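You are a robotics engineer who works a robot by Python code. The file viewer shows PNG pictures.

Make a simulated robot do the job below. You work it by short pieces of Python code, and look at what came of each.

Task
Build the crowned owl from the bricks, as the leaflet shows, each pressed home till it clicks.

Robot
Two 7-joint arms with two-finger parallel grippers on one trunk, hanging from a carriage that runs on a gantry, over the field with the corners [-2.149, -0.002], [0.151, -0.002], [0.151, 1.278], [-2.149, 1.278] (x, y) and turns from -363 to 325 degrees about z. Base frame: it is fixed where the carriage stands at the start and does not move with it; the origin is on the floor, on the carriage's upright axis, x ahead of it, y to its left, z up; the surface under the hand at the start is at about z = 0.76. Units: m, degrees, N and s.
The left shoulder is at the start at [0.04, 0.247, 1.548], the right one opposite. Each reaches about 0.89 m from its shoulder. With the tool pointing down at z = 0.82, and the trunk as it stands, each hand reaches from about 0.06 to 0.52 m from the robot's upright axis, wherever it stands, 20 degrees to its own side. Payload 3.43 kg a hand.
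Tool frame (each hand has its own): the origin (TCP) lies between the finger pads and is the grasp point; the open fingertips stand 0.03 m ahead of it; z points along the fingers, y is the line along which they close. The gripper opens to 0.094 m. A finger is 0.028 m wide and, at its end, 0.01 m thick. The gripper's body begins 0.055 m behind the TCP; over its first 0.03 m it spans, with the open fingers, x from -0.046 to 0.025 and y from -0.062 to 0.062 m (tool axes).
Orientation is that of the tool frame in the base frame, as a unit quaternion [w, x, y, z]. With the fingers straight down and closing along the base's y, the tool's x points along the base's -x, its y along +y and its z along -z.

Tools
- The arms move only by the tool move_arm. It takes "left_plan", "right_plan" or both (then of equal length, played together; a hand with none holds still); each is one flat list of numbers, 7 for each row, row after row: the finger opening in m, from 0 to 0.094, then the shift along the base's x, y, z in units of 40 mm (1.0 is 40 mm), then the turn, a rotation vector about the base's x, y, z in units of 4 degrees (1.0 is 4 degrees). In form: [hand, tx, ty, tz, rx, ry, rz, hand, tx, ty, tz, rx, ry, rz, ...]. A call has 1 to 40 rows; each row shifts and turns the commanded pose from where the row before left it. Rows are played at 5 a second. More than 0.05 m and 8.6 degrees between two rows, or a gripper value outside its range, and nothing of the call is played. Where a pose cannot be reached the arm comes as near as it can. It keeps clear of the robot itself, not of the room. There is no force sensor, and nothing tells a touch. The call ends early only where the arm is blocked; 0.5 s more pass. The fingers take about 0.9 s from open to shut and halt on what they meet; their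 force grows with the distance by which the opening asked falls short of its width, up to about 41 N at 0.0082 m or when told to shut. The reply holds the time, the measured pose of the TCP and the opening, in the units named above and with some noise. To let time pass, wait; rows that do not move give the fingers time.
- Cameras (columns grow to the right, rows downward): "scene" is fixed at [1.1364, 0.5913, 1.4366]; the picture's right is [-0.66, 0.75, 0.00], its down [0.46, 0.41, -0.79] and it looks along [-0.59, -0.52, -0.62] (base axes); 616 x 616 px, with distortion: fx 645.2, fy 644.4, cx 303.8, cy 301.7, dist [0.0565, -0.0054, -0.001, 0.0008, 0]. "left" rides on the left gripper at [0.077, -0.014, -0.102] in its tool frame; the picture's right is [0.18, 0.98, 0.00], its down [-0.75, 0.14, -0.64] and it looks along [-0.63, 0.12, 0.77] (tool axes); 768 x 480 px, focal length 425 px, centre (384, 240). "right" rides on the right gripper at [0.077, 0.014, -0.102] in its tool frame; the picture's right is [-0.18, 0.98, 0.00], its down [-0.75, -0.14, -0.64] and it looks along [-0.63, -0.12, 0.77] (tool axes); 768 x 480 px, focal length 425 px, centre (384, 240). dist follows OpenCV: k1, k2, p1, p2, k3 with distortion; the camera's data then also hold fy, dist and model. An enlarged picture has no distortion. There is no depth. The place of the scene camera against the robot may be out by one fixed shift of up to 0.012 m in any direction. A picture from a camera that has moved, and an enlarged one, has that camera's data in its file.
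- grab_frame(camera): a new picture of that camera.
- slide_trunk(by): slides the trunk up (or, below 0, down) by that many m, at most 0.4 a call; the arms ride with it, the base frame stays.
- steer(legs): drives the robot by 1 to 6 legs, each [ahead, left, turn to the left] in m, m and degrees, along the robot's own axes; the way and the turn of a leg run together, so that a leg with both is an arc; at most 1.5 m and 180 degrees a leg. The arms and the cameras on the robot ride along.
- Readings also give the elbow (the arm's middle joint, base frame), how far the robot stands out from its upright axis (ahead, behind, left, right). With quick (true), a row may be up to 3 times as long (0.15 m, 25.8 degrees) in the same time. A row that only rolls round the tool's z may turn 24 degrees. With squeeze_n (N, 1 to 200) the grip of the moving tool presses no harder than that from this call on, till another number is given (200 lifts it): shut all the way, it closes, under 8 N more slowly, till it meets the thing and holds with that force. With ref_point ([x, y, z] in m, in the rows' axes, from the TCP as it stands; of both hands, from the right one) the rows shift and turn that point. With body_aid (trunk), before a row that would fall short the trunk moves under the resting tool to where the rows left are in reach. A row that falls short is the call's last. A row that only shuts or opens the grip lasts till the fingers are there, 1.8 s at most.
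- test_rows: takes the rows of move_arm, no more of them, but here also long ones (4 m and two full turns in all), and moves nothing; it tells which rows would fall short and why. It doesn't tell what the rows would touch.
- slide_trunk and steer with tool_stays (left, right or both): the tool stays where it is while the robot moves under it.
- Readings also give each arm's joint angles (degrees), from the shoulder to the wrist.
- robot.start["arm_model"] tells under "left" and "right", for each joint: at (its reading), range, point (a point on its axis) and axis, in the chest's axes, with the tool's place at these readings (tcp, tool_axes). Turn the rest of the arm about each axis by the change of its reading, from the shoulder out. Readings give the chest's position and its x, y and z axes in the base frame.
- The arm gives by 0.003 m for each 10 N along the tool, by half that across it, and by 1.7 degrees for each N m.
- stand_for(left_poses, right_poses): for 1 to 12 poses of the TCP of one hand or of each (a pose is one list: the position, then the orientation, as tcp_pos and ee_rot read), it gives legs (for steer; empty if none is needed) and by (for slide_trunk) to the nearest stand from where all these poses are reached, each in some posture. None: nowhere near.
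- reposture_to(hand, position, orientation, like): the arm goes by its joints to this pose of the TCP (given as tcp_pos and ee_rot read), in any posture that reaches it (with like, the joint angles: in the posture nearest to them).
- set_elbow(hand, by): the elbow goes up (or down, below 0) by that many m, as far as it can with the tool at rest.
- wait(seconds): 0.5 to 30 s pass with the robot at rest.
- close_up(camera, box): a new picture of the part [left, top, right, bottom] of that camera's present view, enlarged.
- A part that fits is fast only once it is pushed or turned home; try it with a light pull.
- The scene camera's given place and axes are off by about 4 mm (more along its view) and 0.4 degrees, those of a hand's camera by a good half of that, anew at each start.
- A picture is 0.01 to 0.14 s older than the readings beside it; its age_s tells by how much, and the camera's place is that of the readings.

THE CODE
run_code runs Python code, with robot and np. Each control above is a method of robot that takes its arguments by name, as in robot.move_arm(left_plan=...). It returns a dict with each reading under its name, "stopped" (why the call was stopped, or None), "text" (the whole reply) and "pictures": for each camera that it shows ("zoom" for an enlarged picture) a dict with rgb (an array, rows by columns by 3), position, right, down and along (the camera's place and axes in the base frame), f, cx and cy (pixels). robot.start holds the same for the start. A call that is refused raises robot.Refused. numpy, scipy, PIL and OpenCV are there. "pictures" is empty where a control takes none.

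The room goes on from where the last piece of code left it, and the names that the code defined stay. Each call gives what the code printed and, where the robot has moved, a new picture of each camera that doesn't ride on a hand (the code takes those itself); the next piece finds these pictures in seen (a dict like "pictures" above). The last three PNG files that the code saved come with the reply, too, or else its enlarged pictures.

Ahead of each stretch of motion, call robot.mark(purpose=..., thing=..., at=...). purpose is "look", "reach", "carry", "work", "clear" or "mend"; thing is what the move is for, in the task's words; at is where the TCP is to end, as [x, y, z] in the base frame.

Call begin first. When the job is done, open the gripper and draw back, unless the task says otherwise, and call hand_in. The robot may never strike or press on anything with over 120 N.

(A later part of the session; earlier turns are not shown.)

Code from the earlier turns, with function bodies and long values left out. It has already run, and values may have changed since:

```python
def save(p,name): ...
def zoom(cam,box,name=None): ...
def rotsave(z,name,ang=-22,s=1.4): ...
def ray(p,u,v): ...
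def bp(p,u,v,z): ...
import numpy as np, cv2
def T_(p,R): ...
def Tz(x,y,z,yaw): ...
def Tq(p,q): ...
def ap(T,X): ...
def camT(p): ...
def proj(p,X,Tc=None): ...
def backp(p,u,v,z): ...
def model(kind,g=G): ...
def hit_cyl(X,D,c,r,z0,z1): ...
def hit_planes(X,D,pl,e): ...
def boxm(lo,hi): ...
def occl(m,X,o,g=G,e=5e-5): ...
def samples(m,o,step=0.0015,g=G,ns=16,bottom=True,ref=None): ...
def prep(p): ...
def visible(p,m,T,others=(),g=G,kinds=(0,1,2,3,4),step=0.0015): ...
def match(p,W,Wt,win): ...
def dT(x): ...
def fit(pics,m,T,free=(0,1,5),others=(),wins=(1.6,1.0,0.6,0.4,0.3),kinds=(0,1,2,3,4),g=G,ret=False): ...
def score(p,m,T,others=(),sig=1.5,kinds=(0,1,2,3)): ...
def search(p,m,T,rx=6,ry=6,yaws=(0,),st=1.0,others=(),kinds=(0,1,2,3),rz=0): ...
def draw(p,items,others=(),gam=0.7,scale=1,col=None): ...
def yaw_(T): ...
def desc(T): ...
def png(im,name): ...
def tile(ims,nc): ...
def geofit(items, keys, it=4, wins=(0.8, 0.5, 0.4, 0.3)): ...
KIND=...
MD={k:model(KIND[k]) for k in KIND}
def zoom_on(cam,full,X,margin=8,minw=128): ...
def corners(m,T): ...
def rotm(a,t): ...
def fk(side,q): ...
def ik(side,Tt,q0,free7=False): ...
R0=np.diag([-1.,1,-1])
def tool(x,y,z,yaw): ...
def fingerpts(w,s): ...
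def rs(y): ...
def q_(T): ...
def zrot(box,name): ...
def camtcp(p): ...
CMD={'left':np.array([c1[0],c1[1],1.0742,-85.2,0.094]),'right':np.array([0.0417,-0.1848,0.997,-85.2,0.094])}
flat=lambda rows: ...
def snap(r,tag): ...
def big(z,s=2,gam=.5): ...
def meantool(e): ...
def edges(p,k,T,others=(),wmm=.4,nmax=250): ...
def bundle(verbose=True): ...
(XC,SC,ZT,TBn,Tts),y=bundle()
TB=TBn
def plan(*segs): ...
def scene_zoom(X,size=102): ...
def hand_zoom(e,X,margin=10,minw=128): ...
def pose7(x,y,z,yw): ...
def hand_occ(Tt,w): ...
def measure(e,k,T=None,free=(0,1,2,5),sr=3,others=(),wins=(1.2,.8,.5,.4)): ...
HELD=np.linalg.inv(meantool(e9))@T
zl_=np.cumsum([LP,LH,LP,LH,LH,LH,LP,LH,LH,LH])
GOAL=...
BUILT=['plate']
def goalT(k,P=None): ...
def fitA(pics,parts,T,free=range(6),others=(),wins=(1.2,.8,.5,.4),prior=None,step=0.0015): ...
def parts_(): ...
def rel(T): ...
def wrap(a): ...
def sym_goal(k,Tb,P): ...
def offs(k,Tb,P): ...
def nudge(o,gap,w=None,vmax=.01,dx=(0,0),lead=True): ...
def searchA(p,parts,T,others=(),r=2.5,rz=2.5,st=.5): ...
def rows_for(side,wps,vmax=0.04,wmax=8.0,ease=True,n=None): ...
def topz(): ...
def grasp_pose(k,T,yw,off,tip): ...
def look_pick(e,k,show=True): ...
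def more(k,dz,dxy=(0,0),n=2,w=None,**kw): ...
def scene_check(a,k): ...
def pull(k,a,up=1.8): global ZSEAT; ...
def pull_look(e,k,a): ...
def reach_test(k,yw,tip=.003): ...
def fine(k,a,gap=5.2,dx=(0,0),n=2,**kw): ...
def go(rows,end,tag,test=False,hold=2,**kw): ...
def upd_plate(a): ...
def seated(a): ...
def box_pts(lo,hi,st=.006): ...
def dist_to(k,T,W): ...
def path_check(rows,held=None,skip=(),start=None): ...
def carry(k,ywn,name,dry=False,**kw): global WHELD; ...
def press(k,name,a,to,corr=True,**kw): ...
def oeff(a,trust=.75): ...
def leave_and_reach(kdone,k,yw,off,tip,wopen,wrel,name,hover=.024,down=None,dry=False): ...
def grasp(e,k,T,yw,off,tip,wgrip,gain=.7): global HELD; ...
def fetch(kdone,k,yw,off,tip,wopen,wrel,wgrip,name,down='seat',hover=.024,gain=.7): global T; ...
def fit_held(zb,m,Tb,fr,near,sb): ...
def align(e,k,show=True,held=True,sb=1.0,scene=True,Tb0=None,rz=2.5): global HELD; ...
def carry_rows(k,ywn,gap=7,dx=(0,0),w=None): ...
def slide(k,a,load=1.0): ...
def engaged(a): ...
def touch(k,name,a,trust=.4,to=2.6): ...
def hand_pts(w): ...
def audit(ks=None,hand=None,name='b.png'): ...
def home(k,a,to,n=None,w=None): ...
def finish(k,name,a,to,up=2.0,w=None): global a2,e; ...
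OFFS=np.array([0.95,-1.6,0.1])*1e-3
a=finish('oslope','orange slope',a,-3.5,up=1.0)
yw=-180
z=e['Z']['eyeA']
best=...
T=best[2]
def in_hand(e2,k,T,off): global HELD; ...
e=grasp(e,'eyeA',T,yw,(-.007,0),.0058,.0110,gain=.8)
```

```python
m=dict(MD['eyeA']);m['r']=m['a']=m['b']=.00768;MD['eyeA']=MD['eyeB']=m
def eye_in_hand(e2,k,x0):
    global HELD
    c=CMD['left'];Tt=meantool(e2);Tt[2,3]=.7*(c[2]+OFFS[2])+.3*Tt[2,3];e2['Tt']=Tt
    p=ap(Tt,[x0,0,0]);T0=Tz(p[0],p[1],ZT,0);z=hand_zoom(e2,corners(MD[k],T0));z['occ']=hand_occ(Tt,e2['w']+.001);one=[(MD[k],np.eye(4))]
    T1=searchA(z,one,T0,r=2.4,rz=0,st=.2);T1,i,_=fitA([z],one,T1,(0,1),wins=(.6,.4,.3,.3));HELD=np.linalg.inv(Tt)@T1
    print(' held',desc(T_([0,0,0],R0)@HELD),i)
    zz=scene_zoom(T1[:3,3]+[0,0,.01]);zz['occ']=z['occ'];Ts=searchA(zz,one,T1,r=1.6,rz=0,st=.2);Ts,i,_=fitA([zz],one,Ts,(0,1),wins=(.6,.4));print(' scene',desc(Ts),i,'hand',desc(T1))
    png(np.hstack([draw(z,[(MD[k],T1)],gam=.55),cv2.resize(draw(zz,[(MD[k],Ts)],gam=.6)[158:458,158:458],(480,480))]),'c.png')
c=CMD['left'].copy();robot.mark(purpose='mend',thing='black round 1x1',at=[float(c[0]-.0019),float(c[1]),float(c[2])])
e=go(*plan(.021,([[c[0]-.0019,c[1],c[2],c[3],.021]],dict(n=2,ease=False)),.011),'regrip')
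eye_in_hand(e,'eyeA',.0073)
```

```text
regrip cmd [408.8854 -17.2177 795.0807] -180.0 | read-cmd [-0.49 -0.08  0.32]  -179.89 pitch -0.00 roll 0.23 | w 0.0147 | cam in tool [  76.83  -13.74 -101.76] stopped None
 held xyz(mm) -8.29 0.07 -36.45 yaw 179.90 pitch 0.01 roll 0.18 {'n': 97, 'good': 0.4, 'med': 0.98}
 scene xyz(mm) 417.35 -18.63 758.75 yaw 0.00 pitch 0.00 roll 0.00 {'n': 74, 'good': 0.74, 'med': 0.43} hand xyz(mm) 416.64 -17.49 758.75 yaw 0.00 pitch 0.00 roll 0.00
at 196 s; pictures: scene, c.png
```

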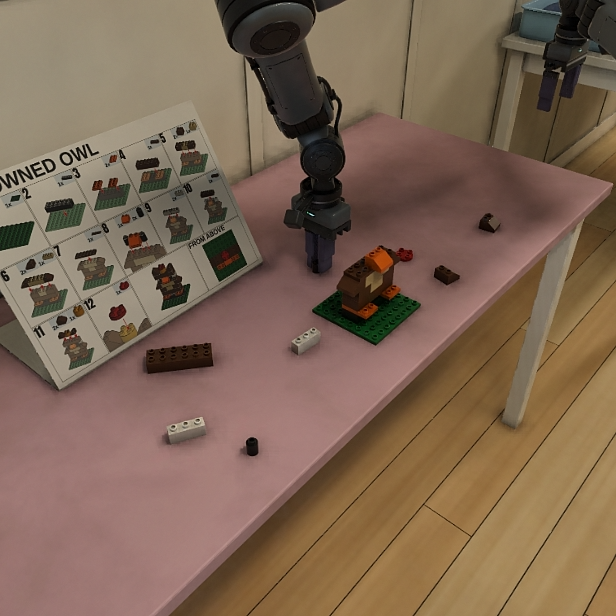

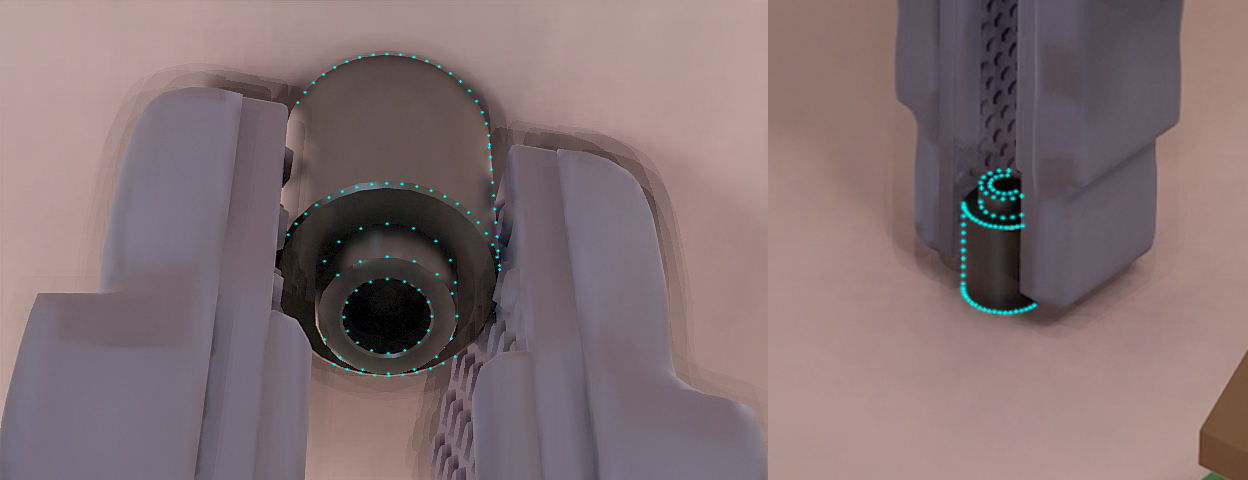

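```python
def align(e,k,show=True,held=True,sb=1.0,scene=True,Tb0=None,rz=2.5):
    global HELD
    eye=KIND[k][1]==1
    Tt=meantool(e);w=e['w'];m=MD[k];P=TB['plate'];Tb=Tt@HELD if Tb0 is None else Tb0
    fr=[0,1] if eye else [0,1,2,3,4,5]
    occ=hand_occ(Tt,w+(.001 if eye else 0))
    zb=hand_zoom(e,corners(m,Tb),margin=12);zb['occ']=occ
    top=GOAL[k][2]
    zp=hand_zoom(e,np.vstack([corners(MD['plate'],P),corners(m,Tb)]),margin=0);zp['occ']=occ
    one=[(m,np.eye(4))]
    Ph=searchA(zp,parts_(),P,[(m,Tb)],rz=rz)
    Ph,ip,ob=fitA([zp],parts_(),Ph,free=(0,1,2,5),others=[(m,Tb)],wins=(1,.7))
    Ph,ip,ob=fitA([zp],parts_(),Ph,others=[(m,Tb)],wins=(.8,.6,.5,.4))
    near=[(mm,Ph@Tr) for mm,Tr in parts_() if Tr[2,3]>top-.001]
    if eye: Tb,ib,_=fitA([zb],one,searchA(zb,one,Tb,near,r=.8,rz=0,st=.2),fr,others=near,wins=(.4,.3,.3))
    else: Tb,ib=fit_held(zb,m,Tb,fr,near,sb)
    if held: HELD=np.linalg.inv(Tt)@Tb
    oh=offs(k,Tb,Ph);out=dict(oh=oh,o=oh,Ph=Ph,Tb=Tb,ok=ib['good']>(.3 if eye else .55) and ip['good']>.7)
    Ttrue=P@np.linalg.inv(Ph)@Tt;out['Tt']=Ttrue
    print(' hand: off',oh.round(2),tuple(ib.values()),tuple(ip.values()),'| held',rel(T_([0,0,0],R0)@np.linalg.inv(Tt)@Tb)[:3].round(2),'| tool-cmd',((Ttrue[:3,3]-e['cmd'][:3])*1e3).round(2))
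    ims=[draw(zb,[(m,Tb)],others=near,gam=.55),draw(zp,[(mm,Ph@Tr) for mm,Tr in parts_()],others=[(m,Tb)],gam=.55,col=(255,255,0))] if show else []
    if scene:
        zs_=scene_zoom(P[:3,3]+[0,0,top/2+.01],size=102 if top<.05 else 128 if top<.1 else 150);Tb2=P@np.linalg.inv(Ph)@Tb;zs_['occ']=hand_occ(Ttrue,w)
        Ps=searchA(zs_,parts_(),P,[(m,Tb2)],r=2,rz=0)
        Ps,ips,_=fitA([zs_],parts_(),Ps,free=(0,1,2,5),others=[(m,Tb2)],wins=(1.2,.8,.5))
        zs2=scene_zoom(Tb2[:3,3]) if top>.05 else dict(zs_);M=Ph@np.linalg.inv(Ps);zs2['T']=M@SC;zs2['occ']=occ
        Tj,ij,_=fitA([zb,zs2],one,Tb,[0,1,2] if eye else fr,others=[(mm,Ph@Tr) for mm,Tr in parts_()[1:]],wins=(.7,.5,.4,.3))
        out.update(oj=offs(k,Tj,Ph),Ps=Ps,zs=zs_,Tj=Tj);out['o']=(oh+out['oj'])/2
        print(' both: off',out['oj'].round(2),tuple(ij.values()),'scene plate',rel(np.linalg.inv(P)@Ps).round(2)[[0,1,2,5]],tuple(ips.values()))
        if show: ims.append(draw(zs2,[(m,Tj)],others=[(mm,Ph@Tr) for mm,Tr in parts_()],gam=.55))
    if show:
        im=np.vstack(ims[:2])
        if scene: im=np.hstack([im,cv2.resize(ims[2],(960,960),interpolation=cv2.INTER_CUBIC)])
        png(cv2.resize(im,None,fx=.75,fy=.75,interpolation=cv2.INTER_AREA),'a.png')
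    return out
e,a=carry('eyeA',-180,'black round 1x1',dx=(-2.5,0),gap=7.5)
```

```text
- - - - - - oslope:17 oslope:13 oslope:10 oslope:6 oslope:3 oslope:3
eyeA over place cmd [410.0526 123.6109 898.603 ] -179.14 | read-cmd [-0.75  0.49 -0.1 ]  -178.85 pitch 0.00 roll -0.11 | w 0.0147 | cam in tool [  76.57  -12.78 -102.17] stopped None
[66.2, 61.8, -119.7, 130.5, -53.8, -39.7, 61.7] [0.6743, 0.1203, 1.2987]
 hand: off [-2.73  0.7   6.63  0.33 -0.03  0.  ] (85, 0.46, 0.82) (1119, 0.94, 0.22) | held [ -8.35   0.06 -36.45] | tool-cmd [ 0.62 -1.05 -0.77]
 both: off [-2.27  0.85  7.42  0.33 -0.03  0.  ] (137, 0.49, 0.79) scene plate [ 1.32  0.87  1.28 -0.01] (3315, 0.91, 0.24)
at 199 s; pictures: scene, a.png
```

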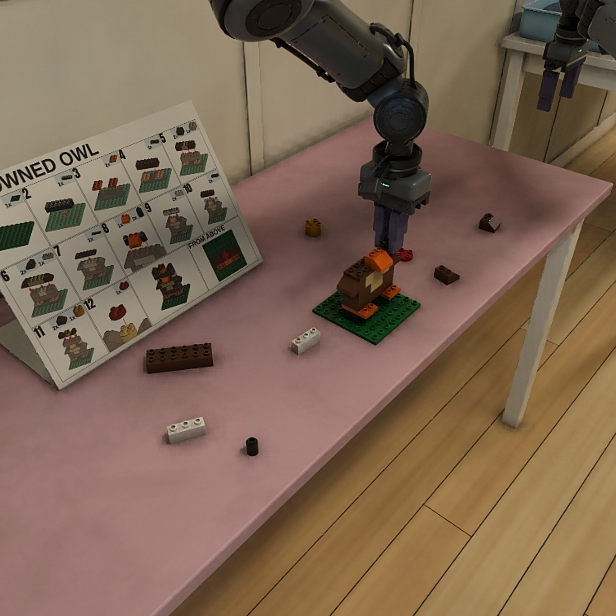

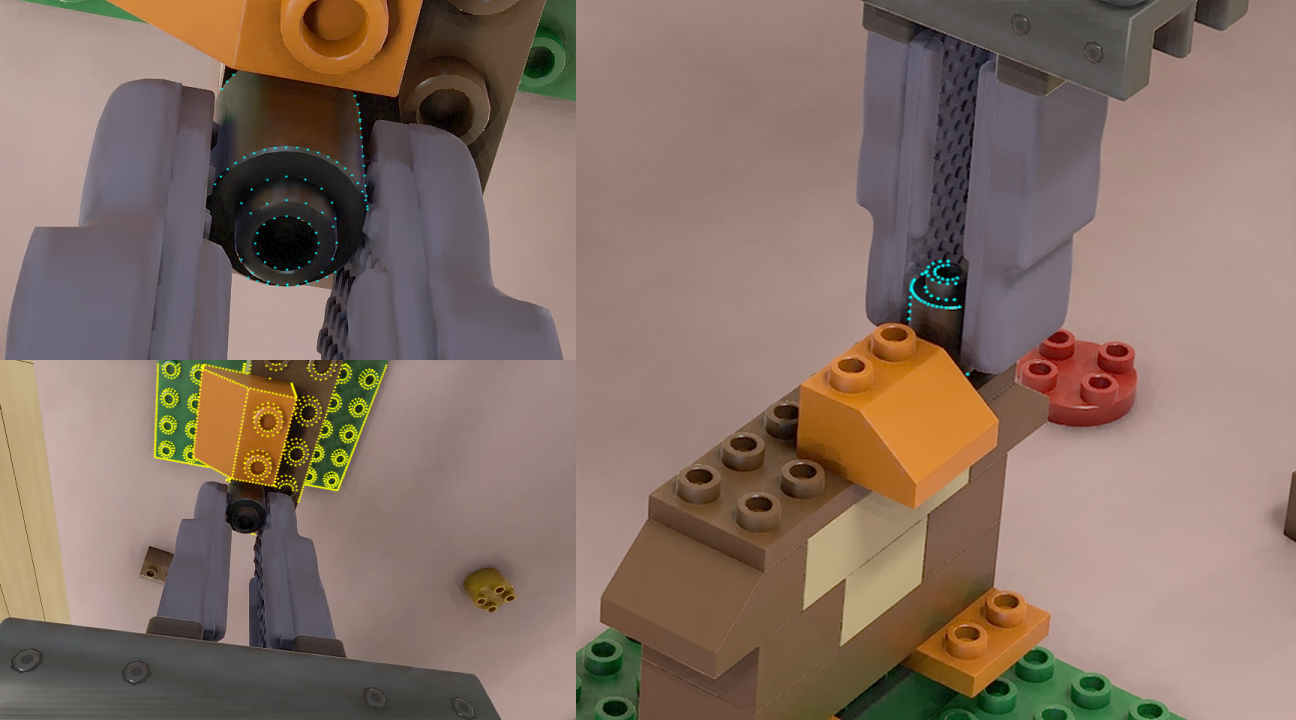

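```python
a['o']=oeff(a,.5);e,a=fine('eyeA',a,gap=5.8)
if a['ok'] and abs(a['o'][:2]).max()<1.2: e,a=touch('eyeA','black round 1x1',a,to=2.4)
```

```text
momentary arm error [-0.34  0.55 -0.87] -> correcting [-2.33  0.5 ]
fine eyeA cmd [412.3937 123.1464 897.378 ] -179.14 | read-cmd [ 0.71 -1.25  1.32]  -178.85 pitch 0.00 roll -0.11 | w 0.0147 | cam in tool [ 75.99 -14.08 -99.97] stopped None
 hand: off [-0.68 -0.2   5.57  0.32 -0.02  0.  ] (78, 0.45, 0.84) (1138, 0.92, 0.24) | held [ -8.33   0.07 -36.45] | tool-cmd [ 0.35 -1.43 -0.61]
 both: off [-0.15 -0.02  6.41  0.32 -0.02  0.  ] (129, 0.57, 0.65) scene plate [ 1.33  0.88  1.27 -0.  ] (3313, 0.91, 0.24)
 momentary arm error [-0.6   0.17 -0.71] -> correcting [-0.18 -0.18]
touch eyeA cmd [412.5678 123.3294 893.7861] -179.14 | read-cmd [0.13 0.07 0.91]  -178.85 pitch 0.00 roll -0.11 | w 0.0147 | cam in tool [  75.96  -12.59 -101.97] stopped None
 hand: off [-0.13 -0.09  3.06  0.32 -0.05  0.  ] (75, 0.45, 0.86) (1153, 0.92, 0.22) | held [ -8.35   0.05 -36.45] | tool-cmd [ 0.68 -1.52  0.47]
 both: off [ 0.32  0.07  3.82  0.32 -0.05  0.  ] (125, 0.51, 0.73) scene plate [ 1.27  0.97  1.28 -0.03] (3311, 0.92, 0.24)
at 201 s; pictures: scene, a.png
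```

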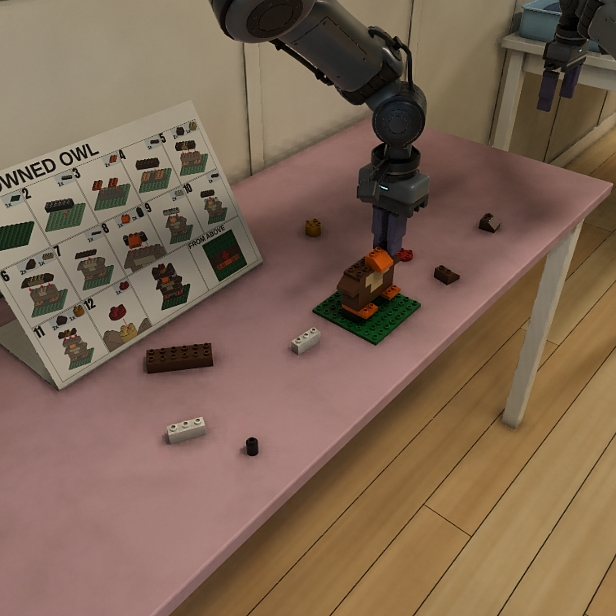

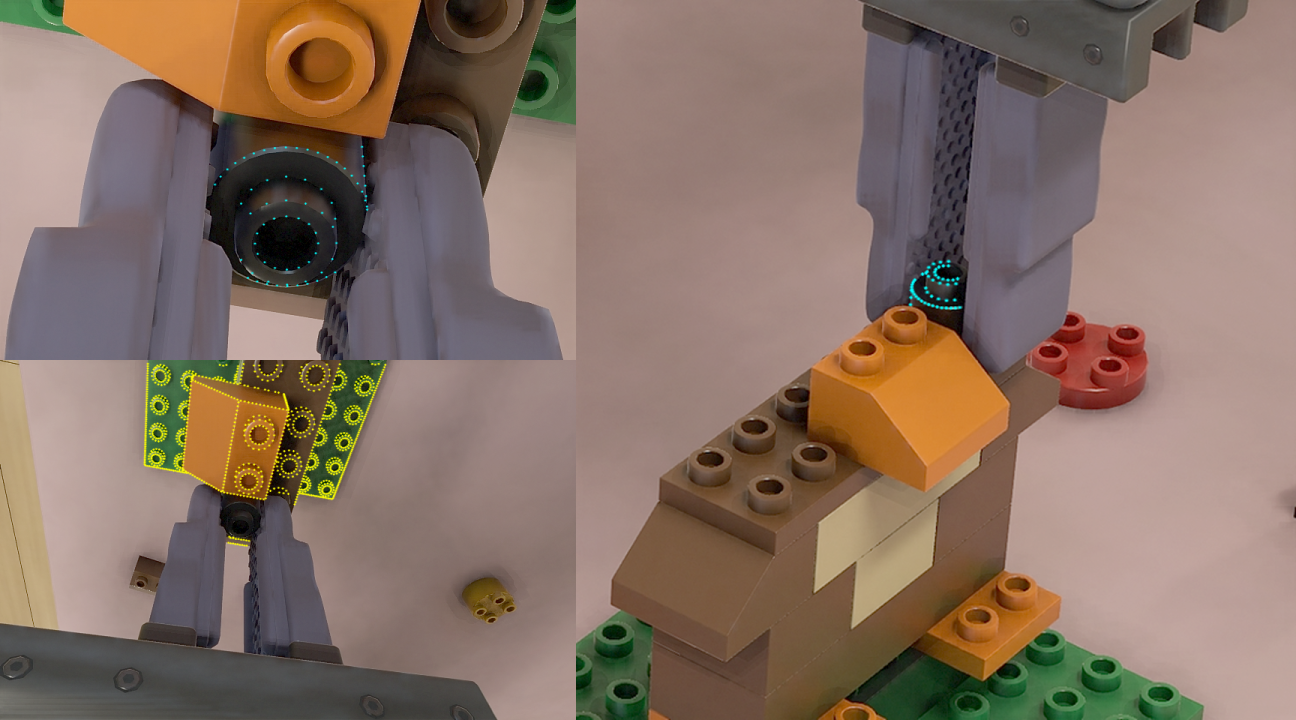

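```python
e,a=home('eyeA',a,-2.8,w=.0078)
```

```text
home eyeA cmd [412.5678 123.3294 887.9148] -179.14 | read-cmd [-1.47 -1.13  2.59]  -178.97 pitch -0.23 roll 0.34 | w 0.0144 | cam in tool [  76.16  -13.81 -102.89] stopped None
 hand: off [-0.22 -0.09 -0.44 -0.03  0.27  0.  ] (70, 0.39, 1.17) (1149, 0.92, 0.23) | held [ -8.27   0.05 -36.45] | tool-cmd [ 0.81 -1.17  2.89]
 both: off [ 0.21  0.02  0.23 -0.03  0.27  0.  ] (110, 0.5, 0.67) scene plate [0.99 0.72 1.24 0.07] (3286, 0.92, 0.24)
at 202 s; pictures: scene, a.png
```

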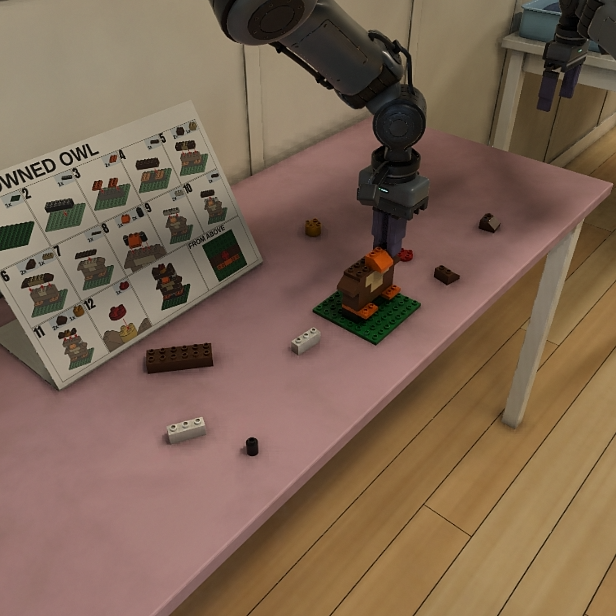

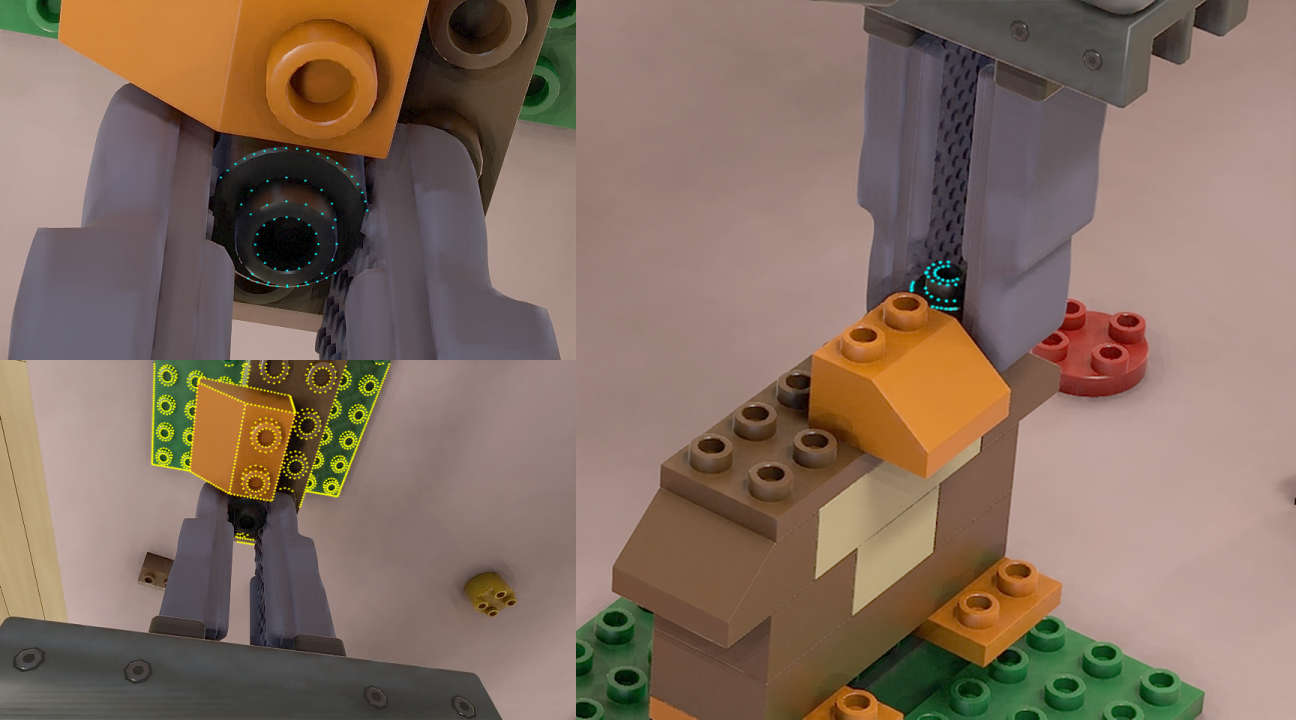

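```python
g0=a['oh'][2];e,a2=pull('eyeA',a,0.9)
print('gap change',a2['oh'][2]-g0)
```

```text
pull eyeA cmd [412.5678 123.3294 891.6024] -179.14 | read-cmd [-0.17 -0.43 -0.1 ]  -178.85 pitch -0.35 roll 0.23 | w 0.0144 | cam in tool [  76.68  -13.75 -102.52] stopped None
 hand: off [-0.14 -0.12 -0.43 -0.01  0.31  0.  ] (66, 0.3, 1.07) (1152, 0.92, 0.22) | held [ -8.32   0.06 -36.45] | tool-cmd [ 0.56 -1.4  -0.79]
 PULL: gap -0.43, build rose at the brick by -0.02 [ 0.8   0.56  0.01  0.01 -0.08  0.04] (3285, 0.91, 0.23)
 scene alone: gap -0.04 {'n': 44, 'good': 0.73, 'med': 0.52}
gap change 0.005314310613191708
at 203 s; pictures: scene, b.png
```

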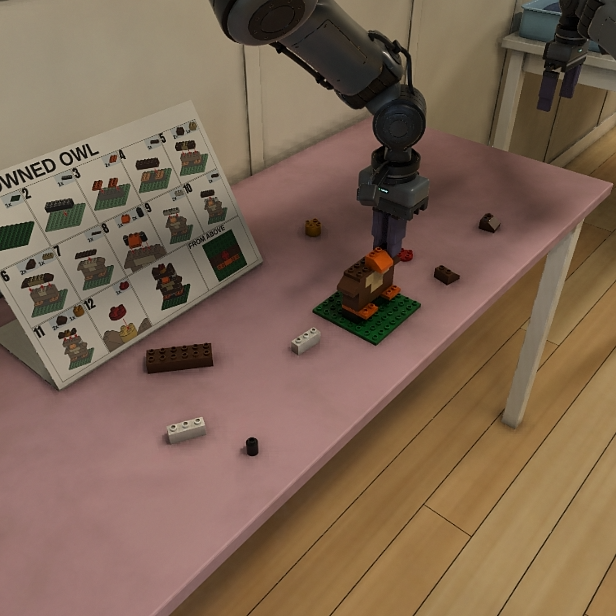

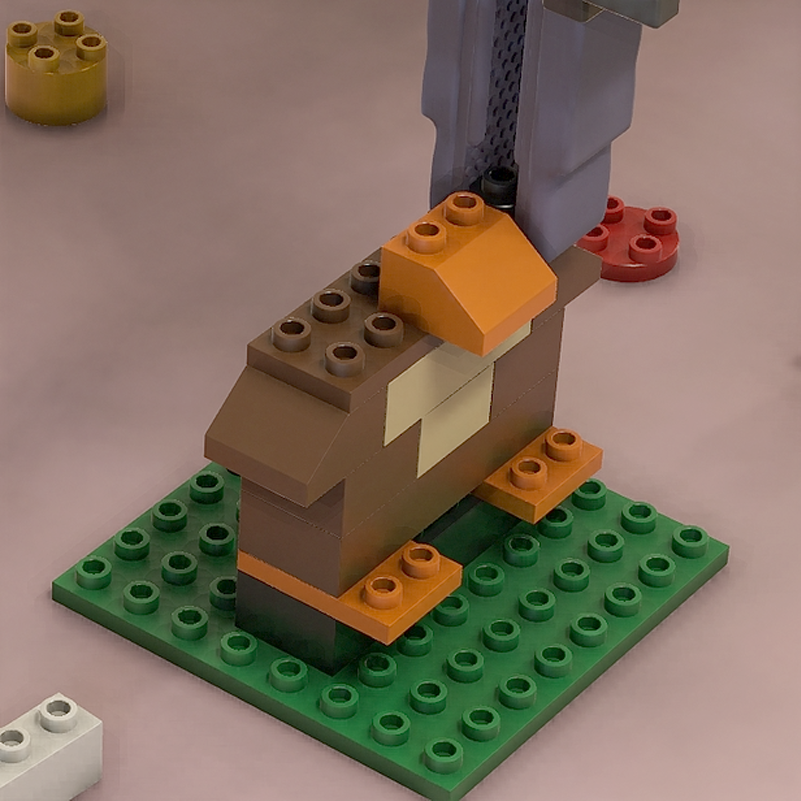

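```python
BUILT.append('eyeA')
yw=-180;off_=(.0078,0)
e=leave_and_reach('black round 1x1','eyeB',yw,off_,.0058,.034,.026,'black round 1x1',down=ZSEAT,hover=.022)
Tt=meantool(e);z=hand_zoom(e,corners(MD['eyeB'],TB['eyeB']));z['occ']=hand_occ(Tt,e['w']);one=[(MD['eyeB'],np.eye(4))]
T=searchA(z,one,TB['eyeB'],r=3,rz=0,st=.25);T,i,_=fitA([z],one,T,(0,1),wins=(.6,.4,.3));print(desc(T),i,(T[:3,3]-TB['eyeB'][:3,3])*1e3)
e=grasp(e,'eyeB',T,yw,off_,.0058,.0110,gain=.5)
eye_in_hand(e,'eyeB',-.0078)
audit(['eyeA','oslope'])
```

```text
oslope:2 eyeA:11 oslope:16 oslope:19 - - - - - - - - eyeB:18 eyeB:13
over eyeB cmd [785.7964 181.7676 816.4491] -180.0 | read-cmd [ 0.3  -0.17  1.05]  180.00 pitch 0.00 roll 0.34 | w 0.0344 | cam in tool [  75.1   -15.1  -100.39] stopped None
[60.1, 88.8, -133.9, 85.0, -15.9, 4.2, 1.9] [0.7311, 0.2669, 1.352]
xyz(mm) 776.52 181.58 758.75 yaw 0.00 pitch 0.00 roll 0.00 {'n': 133, 'good': 0.4, 'med': 1.12} [-2.4242  1.412   0.    ]
grip eyeB cmd [785.3975 181.4539 794.3348] -180.0 | read-cmd [ 1.1  -1.25  0.77]  -179.89 pitch 0.11 roll 0.34 | w 0.015 | cam in tool [  77.13  -13.13 -102.43] stopped None
 (with tilt) xyz(mm) 9.04 0.03 -36.11 yaw 179.93 pitch -0.63 roll 0.10 {'n': 54, 'good': 0.57, 'med': 0.58}
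 held xyz(mm) 8.43 -0.18 -35.02 yaw 179.93 pitch 0.11 roll 0.28 {'n': 54, 'good': 0.5, 'med': 0.74}
 held xyz(mm) 9.07 0.02 -35.93 yaw 179.93 pitch 0.11 roll 0.28 {'n': 65, 'good': 0.48, 'med': 0.8}
code39:7: RuntimeWarning: Mean of empty slice.
  W=np.vstack(XX);Tn=np.vstack(TT);sc=p['f']/np.linalg.norm(p['T'][:3,3]-W.mean(0))*1e-3
numpy/_core/_methods.py:136: RuntimeWarning: invalid value encountered in divide
  ret = um.true_divide(
code39:13: RuntimeWarning: Mean of empty slice.
  s=(np.maximum(A[v,u]*nx*nx+2*B[v,u]*nx*ny+C[v,u]*ny*ny,0)**.25-.7*np.maximum(A[v,u]*ny*ny-2*B[v,u]*nx*ny+C[v,u]*nx*nx,0)**.25).mean(1)
Traceback (most recent call last):
  File "code87", line 7, in <module>
    eye_in_hand(e,'eyeB',-.0078)
    ~~~~~~~~~~~^^^^^^^^^^^^^^^^^
  File "code82", line 9, in eye_in_hand
    zz=scene_zoom(T1[:3,3]+[0,0,.01]);zz['occ']=z['occ'];Ts=searchA(zz,one,T1,r=1.6,rz=0,st=.2);Ts,i,_=fitA([zz],one,Ts,(0,1),wins=(.6,.4));print(' scene',desc(Ts),i,'hand',desc(T1))
                                                                                                       ~~~~^^^^^^^^^^^^^^^^^^^^^^^^^^^^^^^^
  File "code37", line 22, in fitA
    e=np.concatenate([abs(((proj(p,ap(T,X))-q)*n).sum(1))[w>.3] for p,X,q,n,w,s in obs]);N=sum(len(o[1]) for o in obs)
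ValueError: need at least one array to concatenate
at 209 s; pictures: scene, c.png
```

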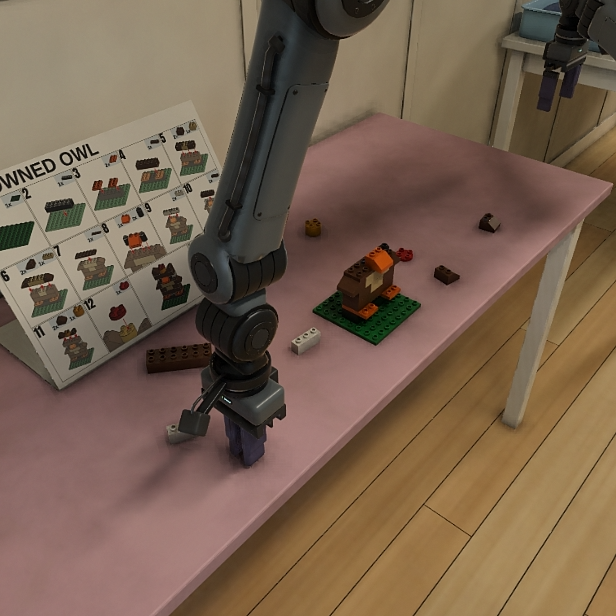

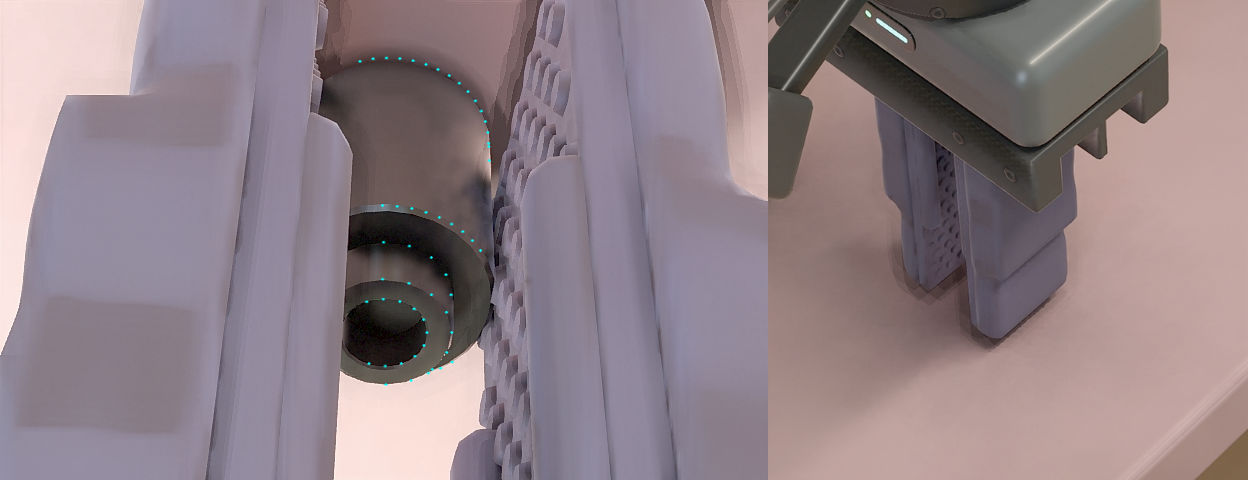

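```python
HELD[:3,3]=[-.00882,-.00005,.03555]
print(desc(T_([0,0,0],R0)@HELD))
audit(['eyeA','oslope'])
e,a=carry('eyeB',-180,'black round 1x1',dx=(2.5,0),gap=7.5)
```

```text
xyz(mm) 8.82 -0.05 -35.55 yaw 179.93 pitch 0.11 roll 0.28
 plate xyz(mm) 446.15 114.91 758.75 yaw 0.91 pitch 0.00 roll 0.00 {'n': 3439, 'good': 0.91, 'med': 0.22}
      eyeA gap -0.10 (80, 0.85, 0.41) with tilt [-0.11  0.1   0.06]
    oslope gap 0.14 (243, 0.9, 0.34) with tilt [ 0.12  0.34 -0.07]
- - - - - - - - - - oslope:13 oslope:10 oslope:6 oslope:3 oslope:3
eyeB over place cmd [480.3898 125.0239 897.6991] -179.09 | read-cmd [ 0.31 -1.62 -0.3 ]  -178.97 pitch 0.00 roll 0.00 | w 0.0144 | cam in tool [  75.77  -14.54 -100.8 ] stopped None
[54.9, 77.8, -107.7, 128.5, -48.3, -35.8, 41.1] [0.7163, 0.2049, 1.3188]
 hand: off [ 1.72 -0.31  5.92  0.2   0.09 -0.  ] (57, 0.33, 1.0) (1939, 0.91, 0.24) | held [  8.89  -0.08 -35.55] | tool-cmd [ 0.23 -1.88 -1.48]
 both: off [ 0.91 -0.51  4.85  0.2   0.09 -0.  ] (64, 0.52, 0.7) scene plate [1.22 0.8  1.14 0.  ] (3076, 0.9, 0.25)
at 212 s; pictures: scene, b.png, a.png
```

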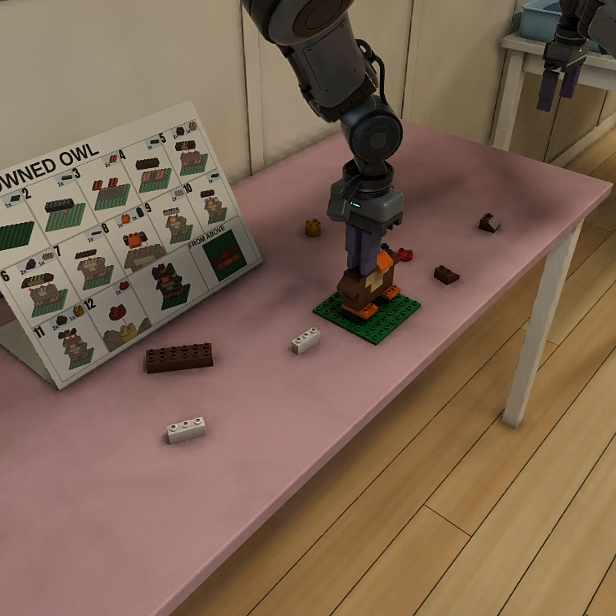

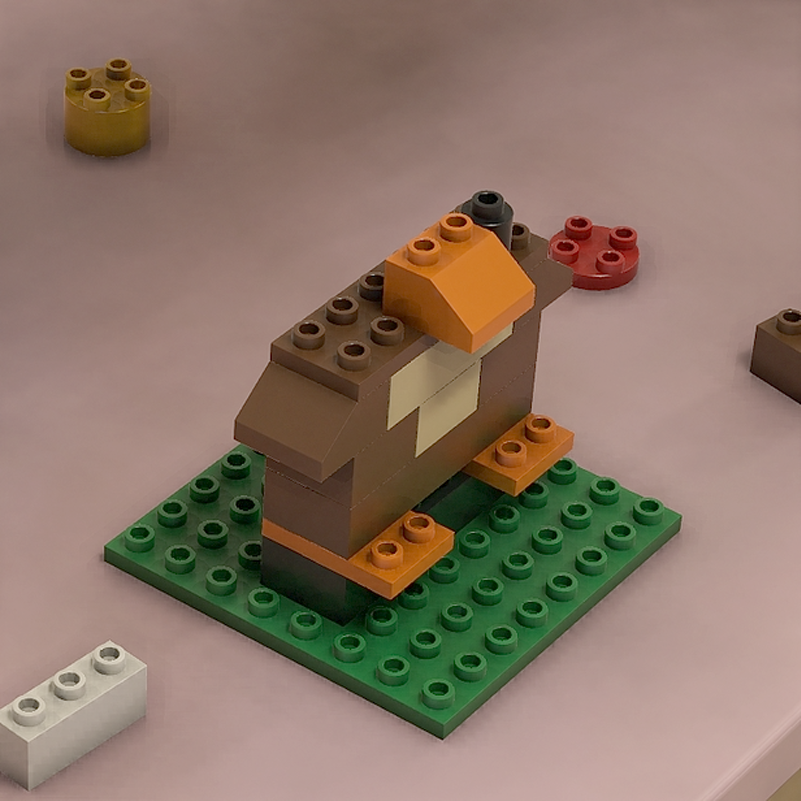

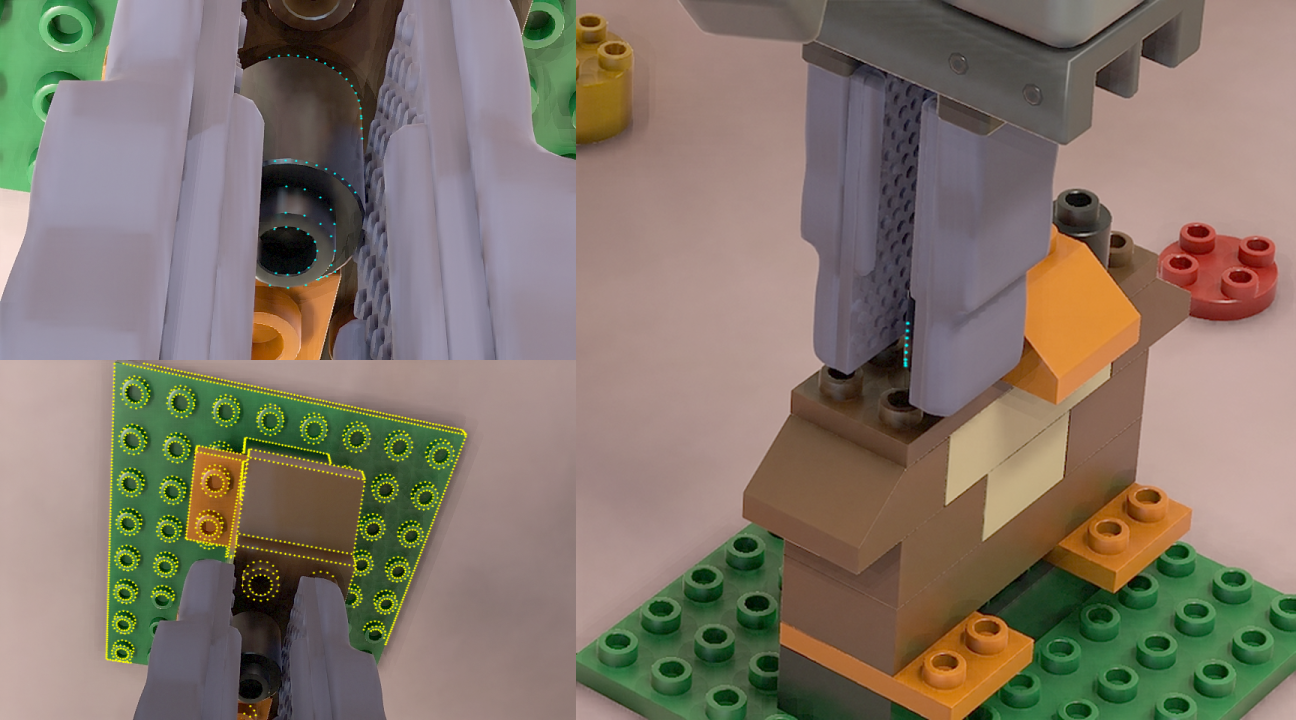

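```python
a['o']=a['oh'].copy();a['o']=oeff(a,.5);e,a=fine('eyeB',a,gap=5.2)
a['o']=a['oh'].copy()
if abs(a['o'][:2]).max()<1.2: e,a=touch('eyeB','black round 1x1',a,to=2.4)
```

```text
momentary arm error [-0.69 -0.25 -1.58] -> correcting [ 2.07 -0.18]
fine eyeB cmd [478.3187 125.1747 896.9781] -179.09 | read-cmd [-0.92 -1.47 -0.88]  -178.97 pitch -0.00 roll 0.11 | w 0.0144 | cam in tool [  77.29  -15.31 -101.03] stopped None
 hand: off [ 0.1   0.1   4.98  0.2   0.1  -0.  ] (58, 0.36, 1.07) (1944, 0.9, 0.25) | held [  8.87  -0.09 -35.55] | tool-cmd [ 0.7  -1.64 -1.7 ]
 both: off [-0.72 -0.12  3.92  0.2   0.1  -0.  ] (63, 0.57, 0.58) scene plate [1.18 0.78 1.13 0.  ] (3060, 0.9, 0.25)
 momentary arm error [-0.25 -0.03 -1.8 ] -> correcting [0.2  0.11]
touch eyeB cmd [478.1192 125.0628 894.3999] -179.09 | read-cmd [ 0.18 -0.06 -0.7 ]  -178.97 pitch -0.00 roll 0.11 | w 0.0144 | cam in tool [  76.47  -14.32 -102.63] stopped None
 hand: off [ 0.12  0.01  3.93  0.19  0.11 -0.  ] (57, 0.37, 1.0) (1940, 0.9, 0.25) | held [  8.86  -0.08 -35.55] | tool-cmd [ 0.91 -1.6  -0.17]
 both: off [-0.76 -0.22  2.82  0.19  0.11 -0.  ] (63, 0.57, 0.55) scene plate [ 1.19  0.78  1.14 -0.  ] (3058, 0.9, 0.25)
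at 214 s; pictures: scene, a.png
```

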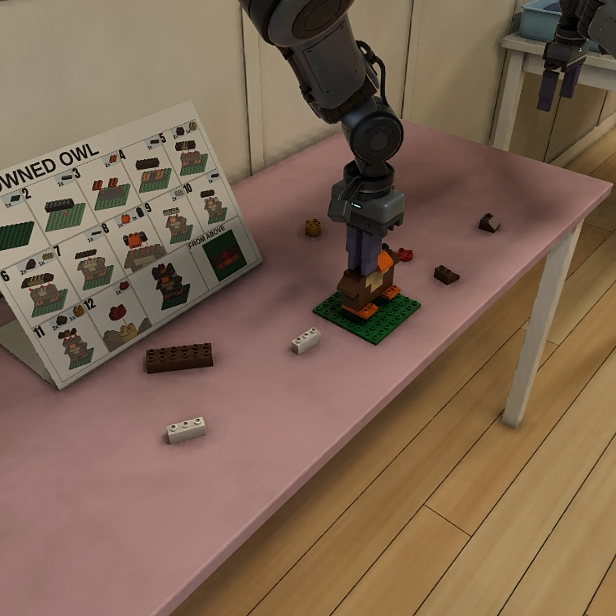

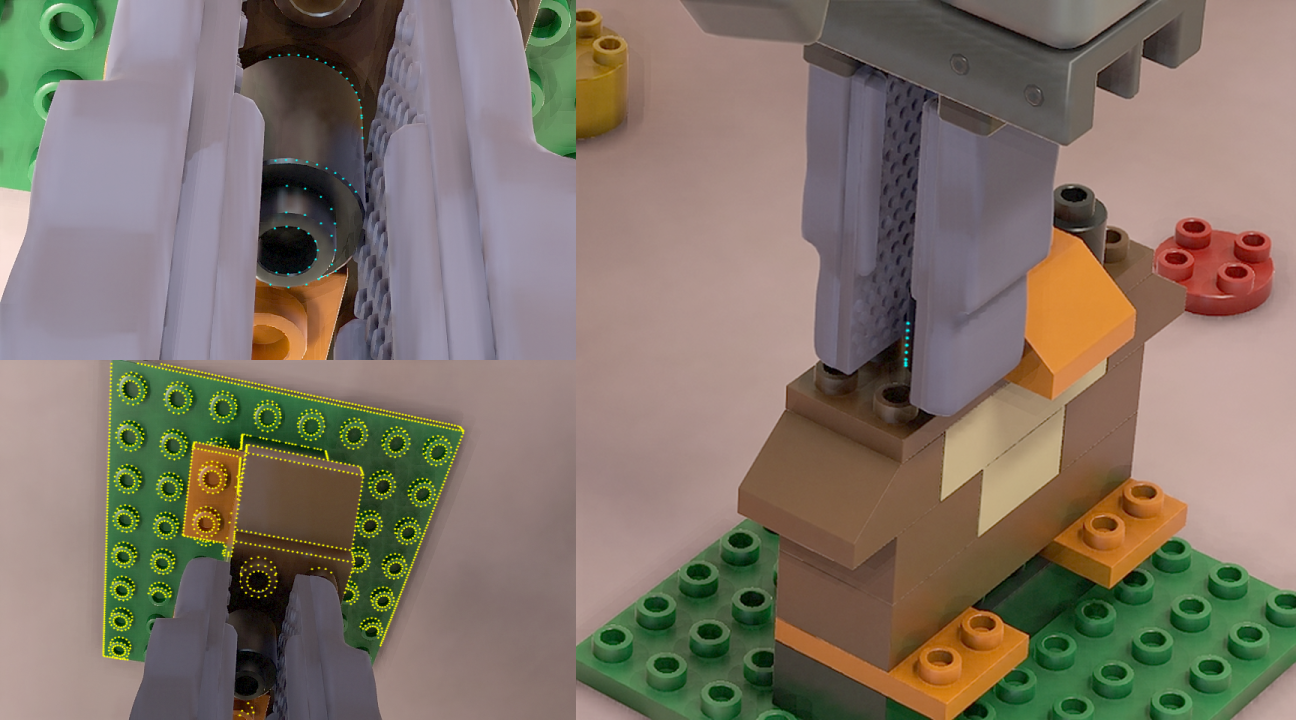

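```python
a['o']=a['oh'].copy();e,a=home('eyeB',a,-2.8,w=.0078)
if abs(a['oh'][2])<.8:
    g0=a['oh'][2];e,a2=pull('eyeB',a,0.9);print('gap change',a2['oh'][2]-g0)
```

```text
home eyeB cmd [478.1192 125.0628 887.3994] -179.09 | read-cmd [-0.72 -1.16  4.3 ]  -178.97 pitch -0.12 roll 0.11 | w 0.0143 | cam in tool [ 77.68 -14.6  -99.69] stopped None
 hand: off [ 0.06 -0.01  0.09  0.19  0.17 -0.  ] (56, 0.39, 1.01) (1908, 0.91, 0.24) | held [  8.89  -0.09 -35.55] | tool-cmd [ 0.92 -1.64  2.98]
 both: off [-0.75 -0.16 -0.94  0.19  0.17 -0.  ] (45, 0.58, 0.55) scene plate [1.1  0.73 1.05 0.  ] (3013, 0.91, 0.24)
pull eyeB cmd [478.1192 125.0628 891.1842] -179.09 | read-cmd [-0.02  0.24  0.82]  -178.85 pitch 0.11 roll 0.12 | w 0.0143 | cam in tool [  75.62  -14.89 -100.78] stopped None
 hand: off [ 0.08  0.03  0.15  0.18  0.46 -0.  ] (56, 0.41, 0.95) (1914, 0.9, 0.25) | held [  8.87  -0.09 -35.55] | tool-cmd [ 1.11 -1.59 -0.79]
 PULL: gap 0.15, build rose at the brick by 0.79 [ 0.14  0.91  0.6   0.02 -0.45  0.16] (3009, 0.92, 0.23)
Traceback (most recent call last):
  File "code51", line 6, in pull
    return e,pull_look(e,k,a)
             ~~~~~~~~~^^^^^^^
  File "code51", line 13, in pull_look
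    a2.update(zs=zs_,Ps=Ps);scene_check(a2,k);png(big(zs_,1.3,.6),'b.png');return a2
                            ~~~~~~~~~~~^^^^^^
  File "code50", line 4, in scene_check
    T=searchA(zs_,one,g,oth,r=0,rz=5,st=.25);T,i,_=fitA([zs_],one,T,(2,),others=oth,wins=(.6,.4,.4));print(' scene alone: gap',offs(k,T,Ps)[2].round(2),i)
                                                   ~~~~^^^^^^^^^^^^^^^^^^^^^^^^^^^^^^^^^^^^^^^^^^^^^
  File "code37", line 22, in fitA
    e=np.concatenate([abs(((proj(p,ap(T,X))-q)*n).sum(1))[w>.3] for p,X,q,n,w,s in obs]);N=sum(len(o[1]) for o in obs)
ValueError: need at least one array to concatenate
at 216 s; pictures: scene, a.png
```

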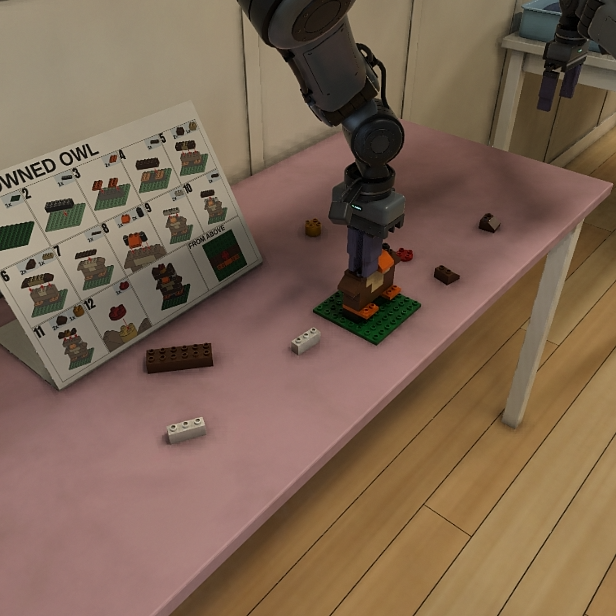

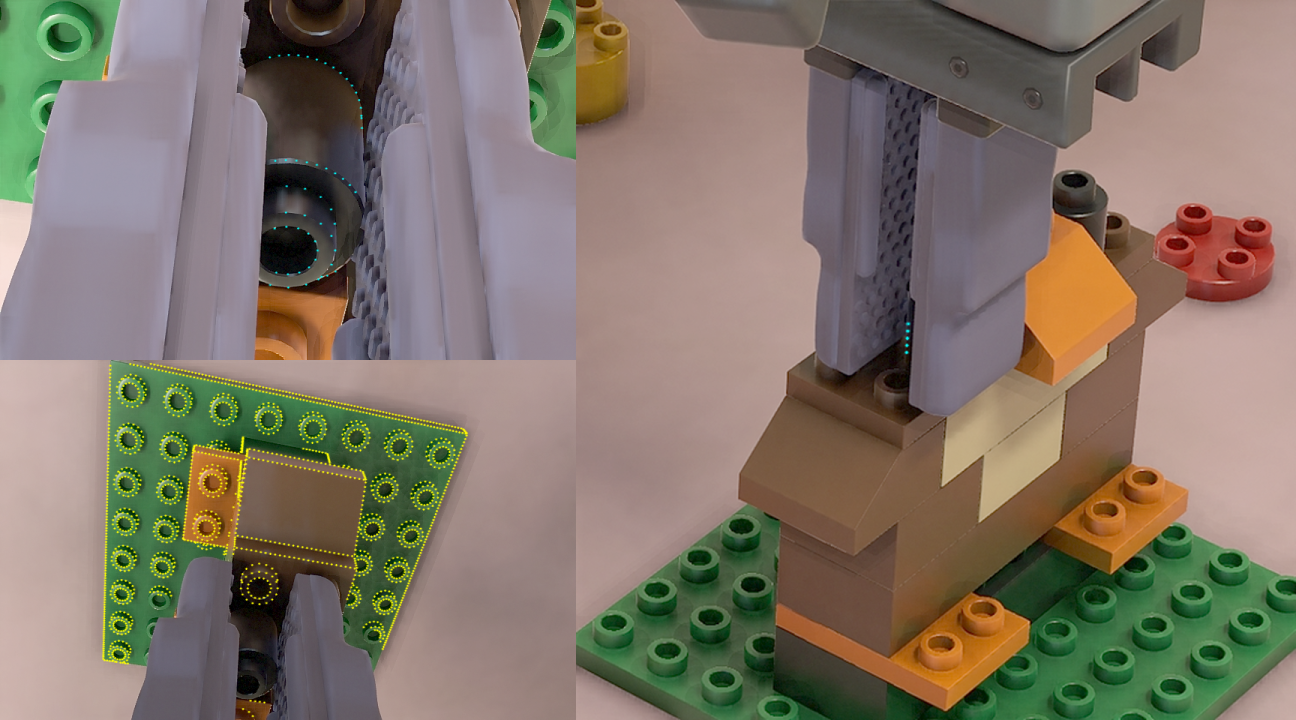

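```python
BUILT.append('eyeB')
def scene_check(a,k):
    try:
        zs_=a['zs'];Ps=a['Ps'];g=sym_goal(k,Ps@np.linalg.inv(a['Ph'])@a['Tb'],Ps);oth=[(mm,Ps@Tr) for mm,Tr in parts_()[1:]];one=[(MD[k],np.eye(4))]
        T=searchA(zs_,one,g,oth,r=0,rz=5,st=.25);T,i,_=fitA([zs_],one,T,(2,),others=oth,wins=(.6,.4,.4));print(' scene alone: gap',offs(k,T,Ps)[2].round(2),i)
    except ValueError: print(' scene: hidden')
GOAL['whB']=(-.024,-.008,zl_[6],0);GOAL['whA']=(.024,-.008,zl_[6],0)
e=fetch('black round 1x1','whB',yaw_(TB['whB'])-270,(0,.0077),.0058,.062,.026,.0408,'white 1x3 brick',hover=.022)
audit(['eyeA','eyeB','oslope'])
```

```text
oslope:3 eyeB:11 - - - - - - - - - - whB:16 whB:11
over whB cmd [811.9223  90.5154 816.4491] -118.62 | read-cmd [ 1.78 -0.22 -1.15]  -118.41 pitch -0.06 roll 0.10 | w 0.0624 | cam in tool [  74.42  -15.69 -103.5 ] stopped None
[48.5, 80.2, -111.5, 70.3, -27.7, 10.9, 62.0] [0.721, 0.2222, 1.3223]
 seen xyz(mm) 814.96 96.92 759.03 yaw 151.47 pitch 0.00 roll 0.00 {'n': 263, 'good': 0.74, 'med': 0.43} | map diff [ 2.   -0.32  0.28  0.09] | in tool [ -7.66  -1.18 -56.96]
grip whB cmd [811.2156  90.8541 794.5837] -118.62 | read-cmd [ 0.88  1.35 -0.38]  -118.41 pitch 0.00 roll 0.00 | w 0.0472 | cam in tool [  74.9   -13.91 -101.6 ] stopped None
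 (with tilt) xyz(mm) -6.93 -0.04 -35.13 yaw -90.17 pitch -0.05 roll 0.41 {'n': 236, 'good': 0.85, 'med': 0.23}
 held xyz(mm) -6.93 -0.04 -35.13 yaw -90.17 pitch -0.05 roll 0.41 {'n': 236, 'good': 0.85, 'med': 0.23}
 plate xyz(mm) 445.81 116.58 758.75 yaw 1.13 pitch 0.00 roll 0.00 {'n': 3470, 'good': 0.91, 'med': 0.23}
      eyeA gap -0.22 (79, 0.73, 0.41) with tilt [-0.27 -0.07 -0.39]
      eyeB gap 0.04 (121, 0.54, 0.67) with tilt [ 0.36 -1.46  1.39]
    oslope gap 0.13 (221, 0.91, 0.24) with tilt [ 0.12  0.04 -0.04]
at 223 s; pictures: scene, c.png, b.png
```

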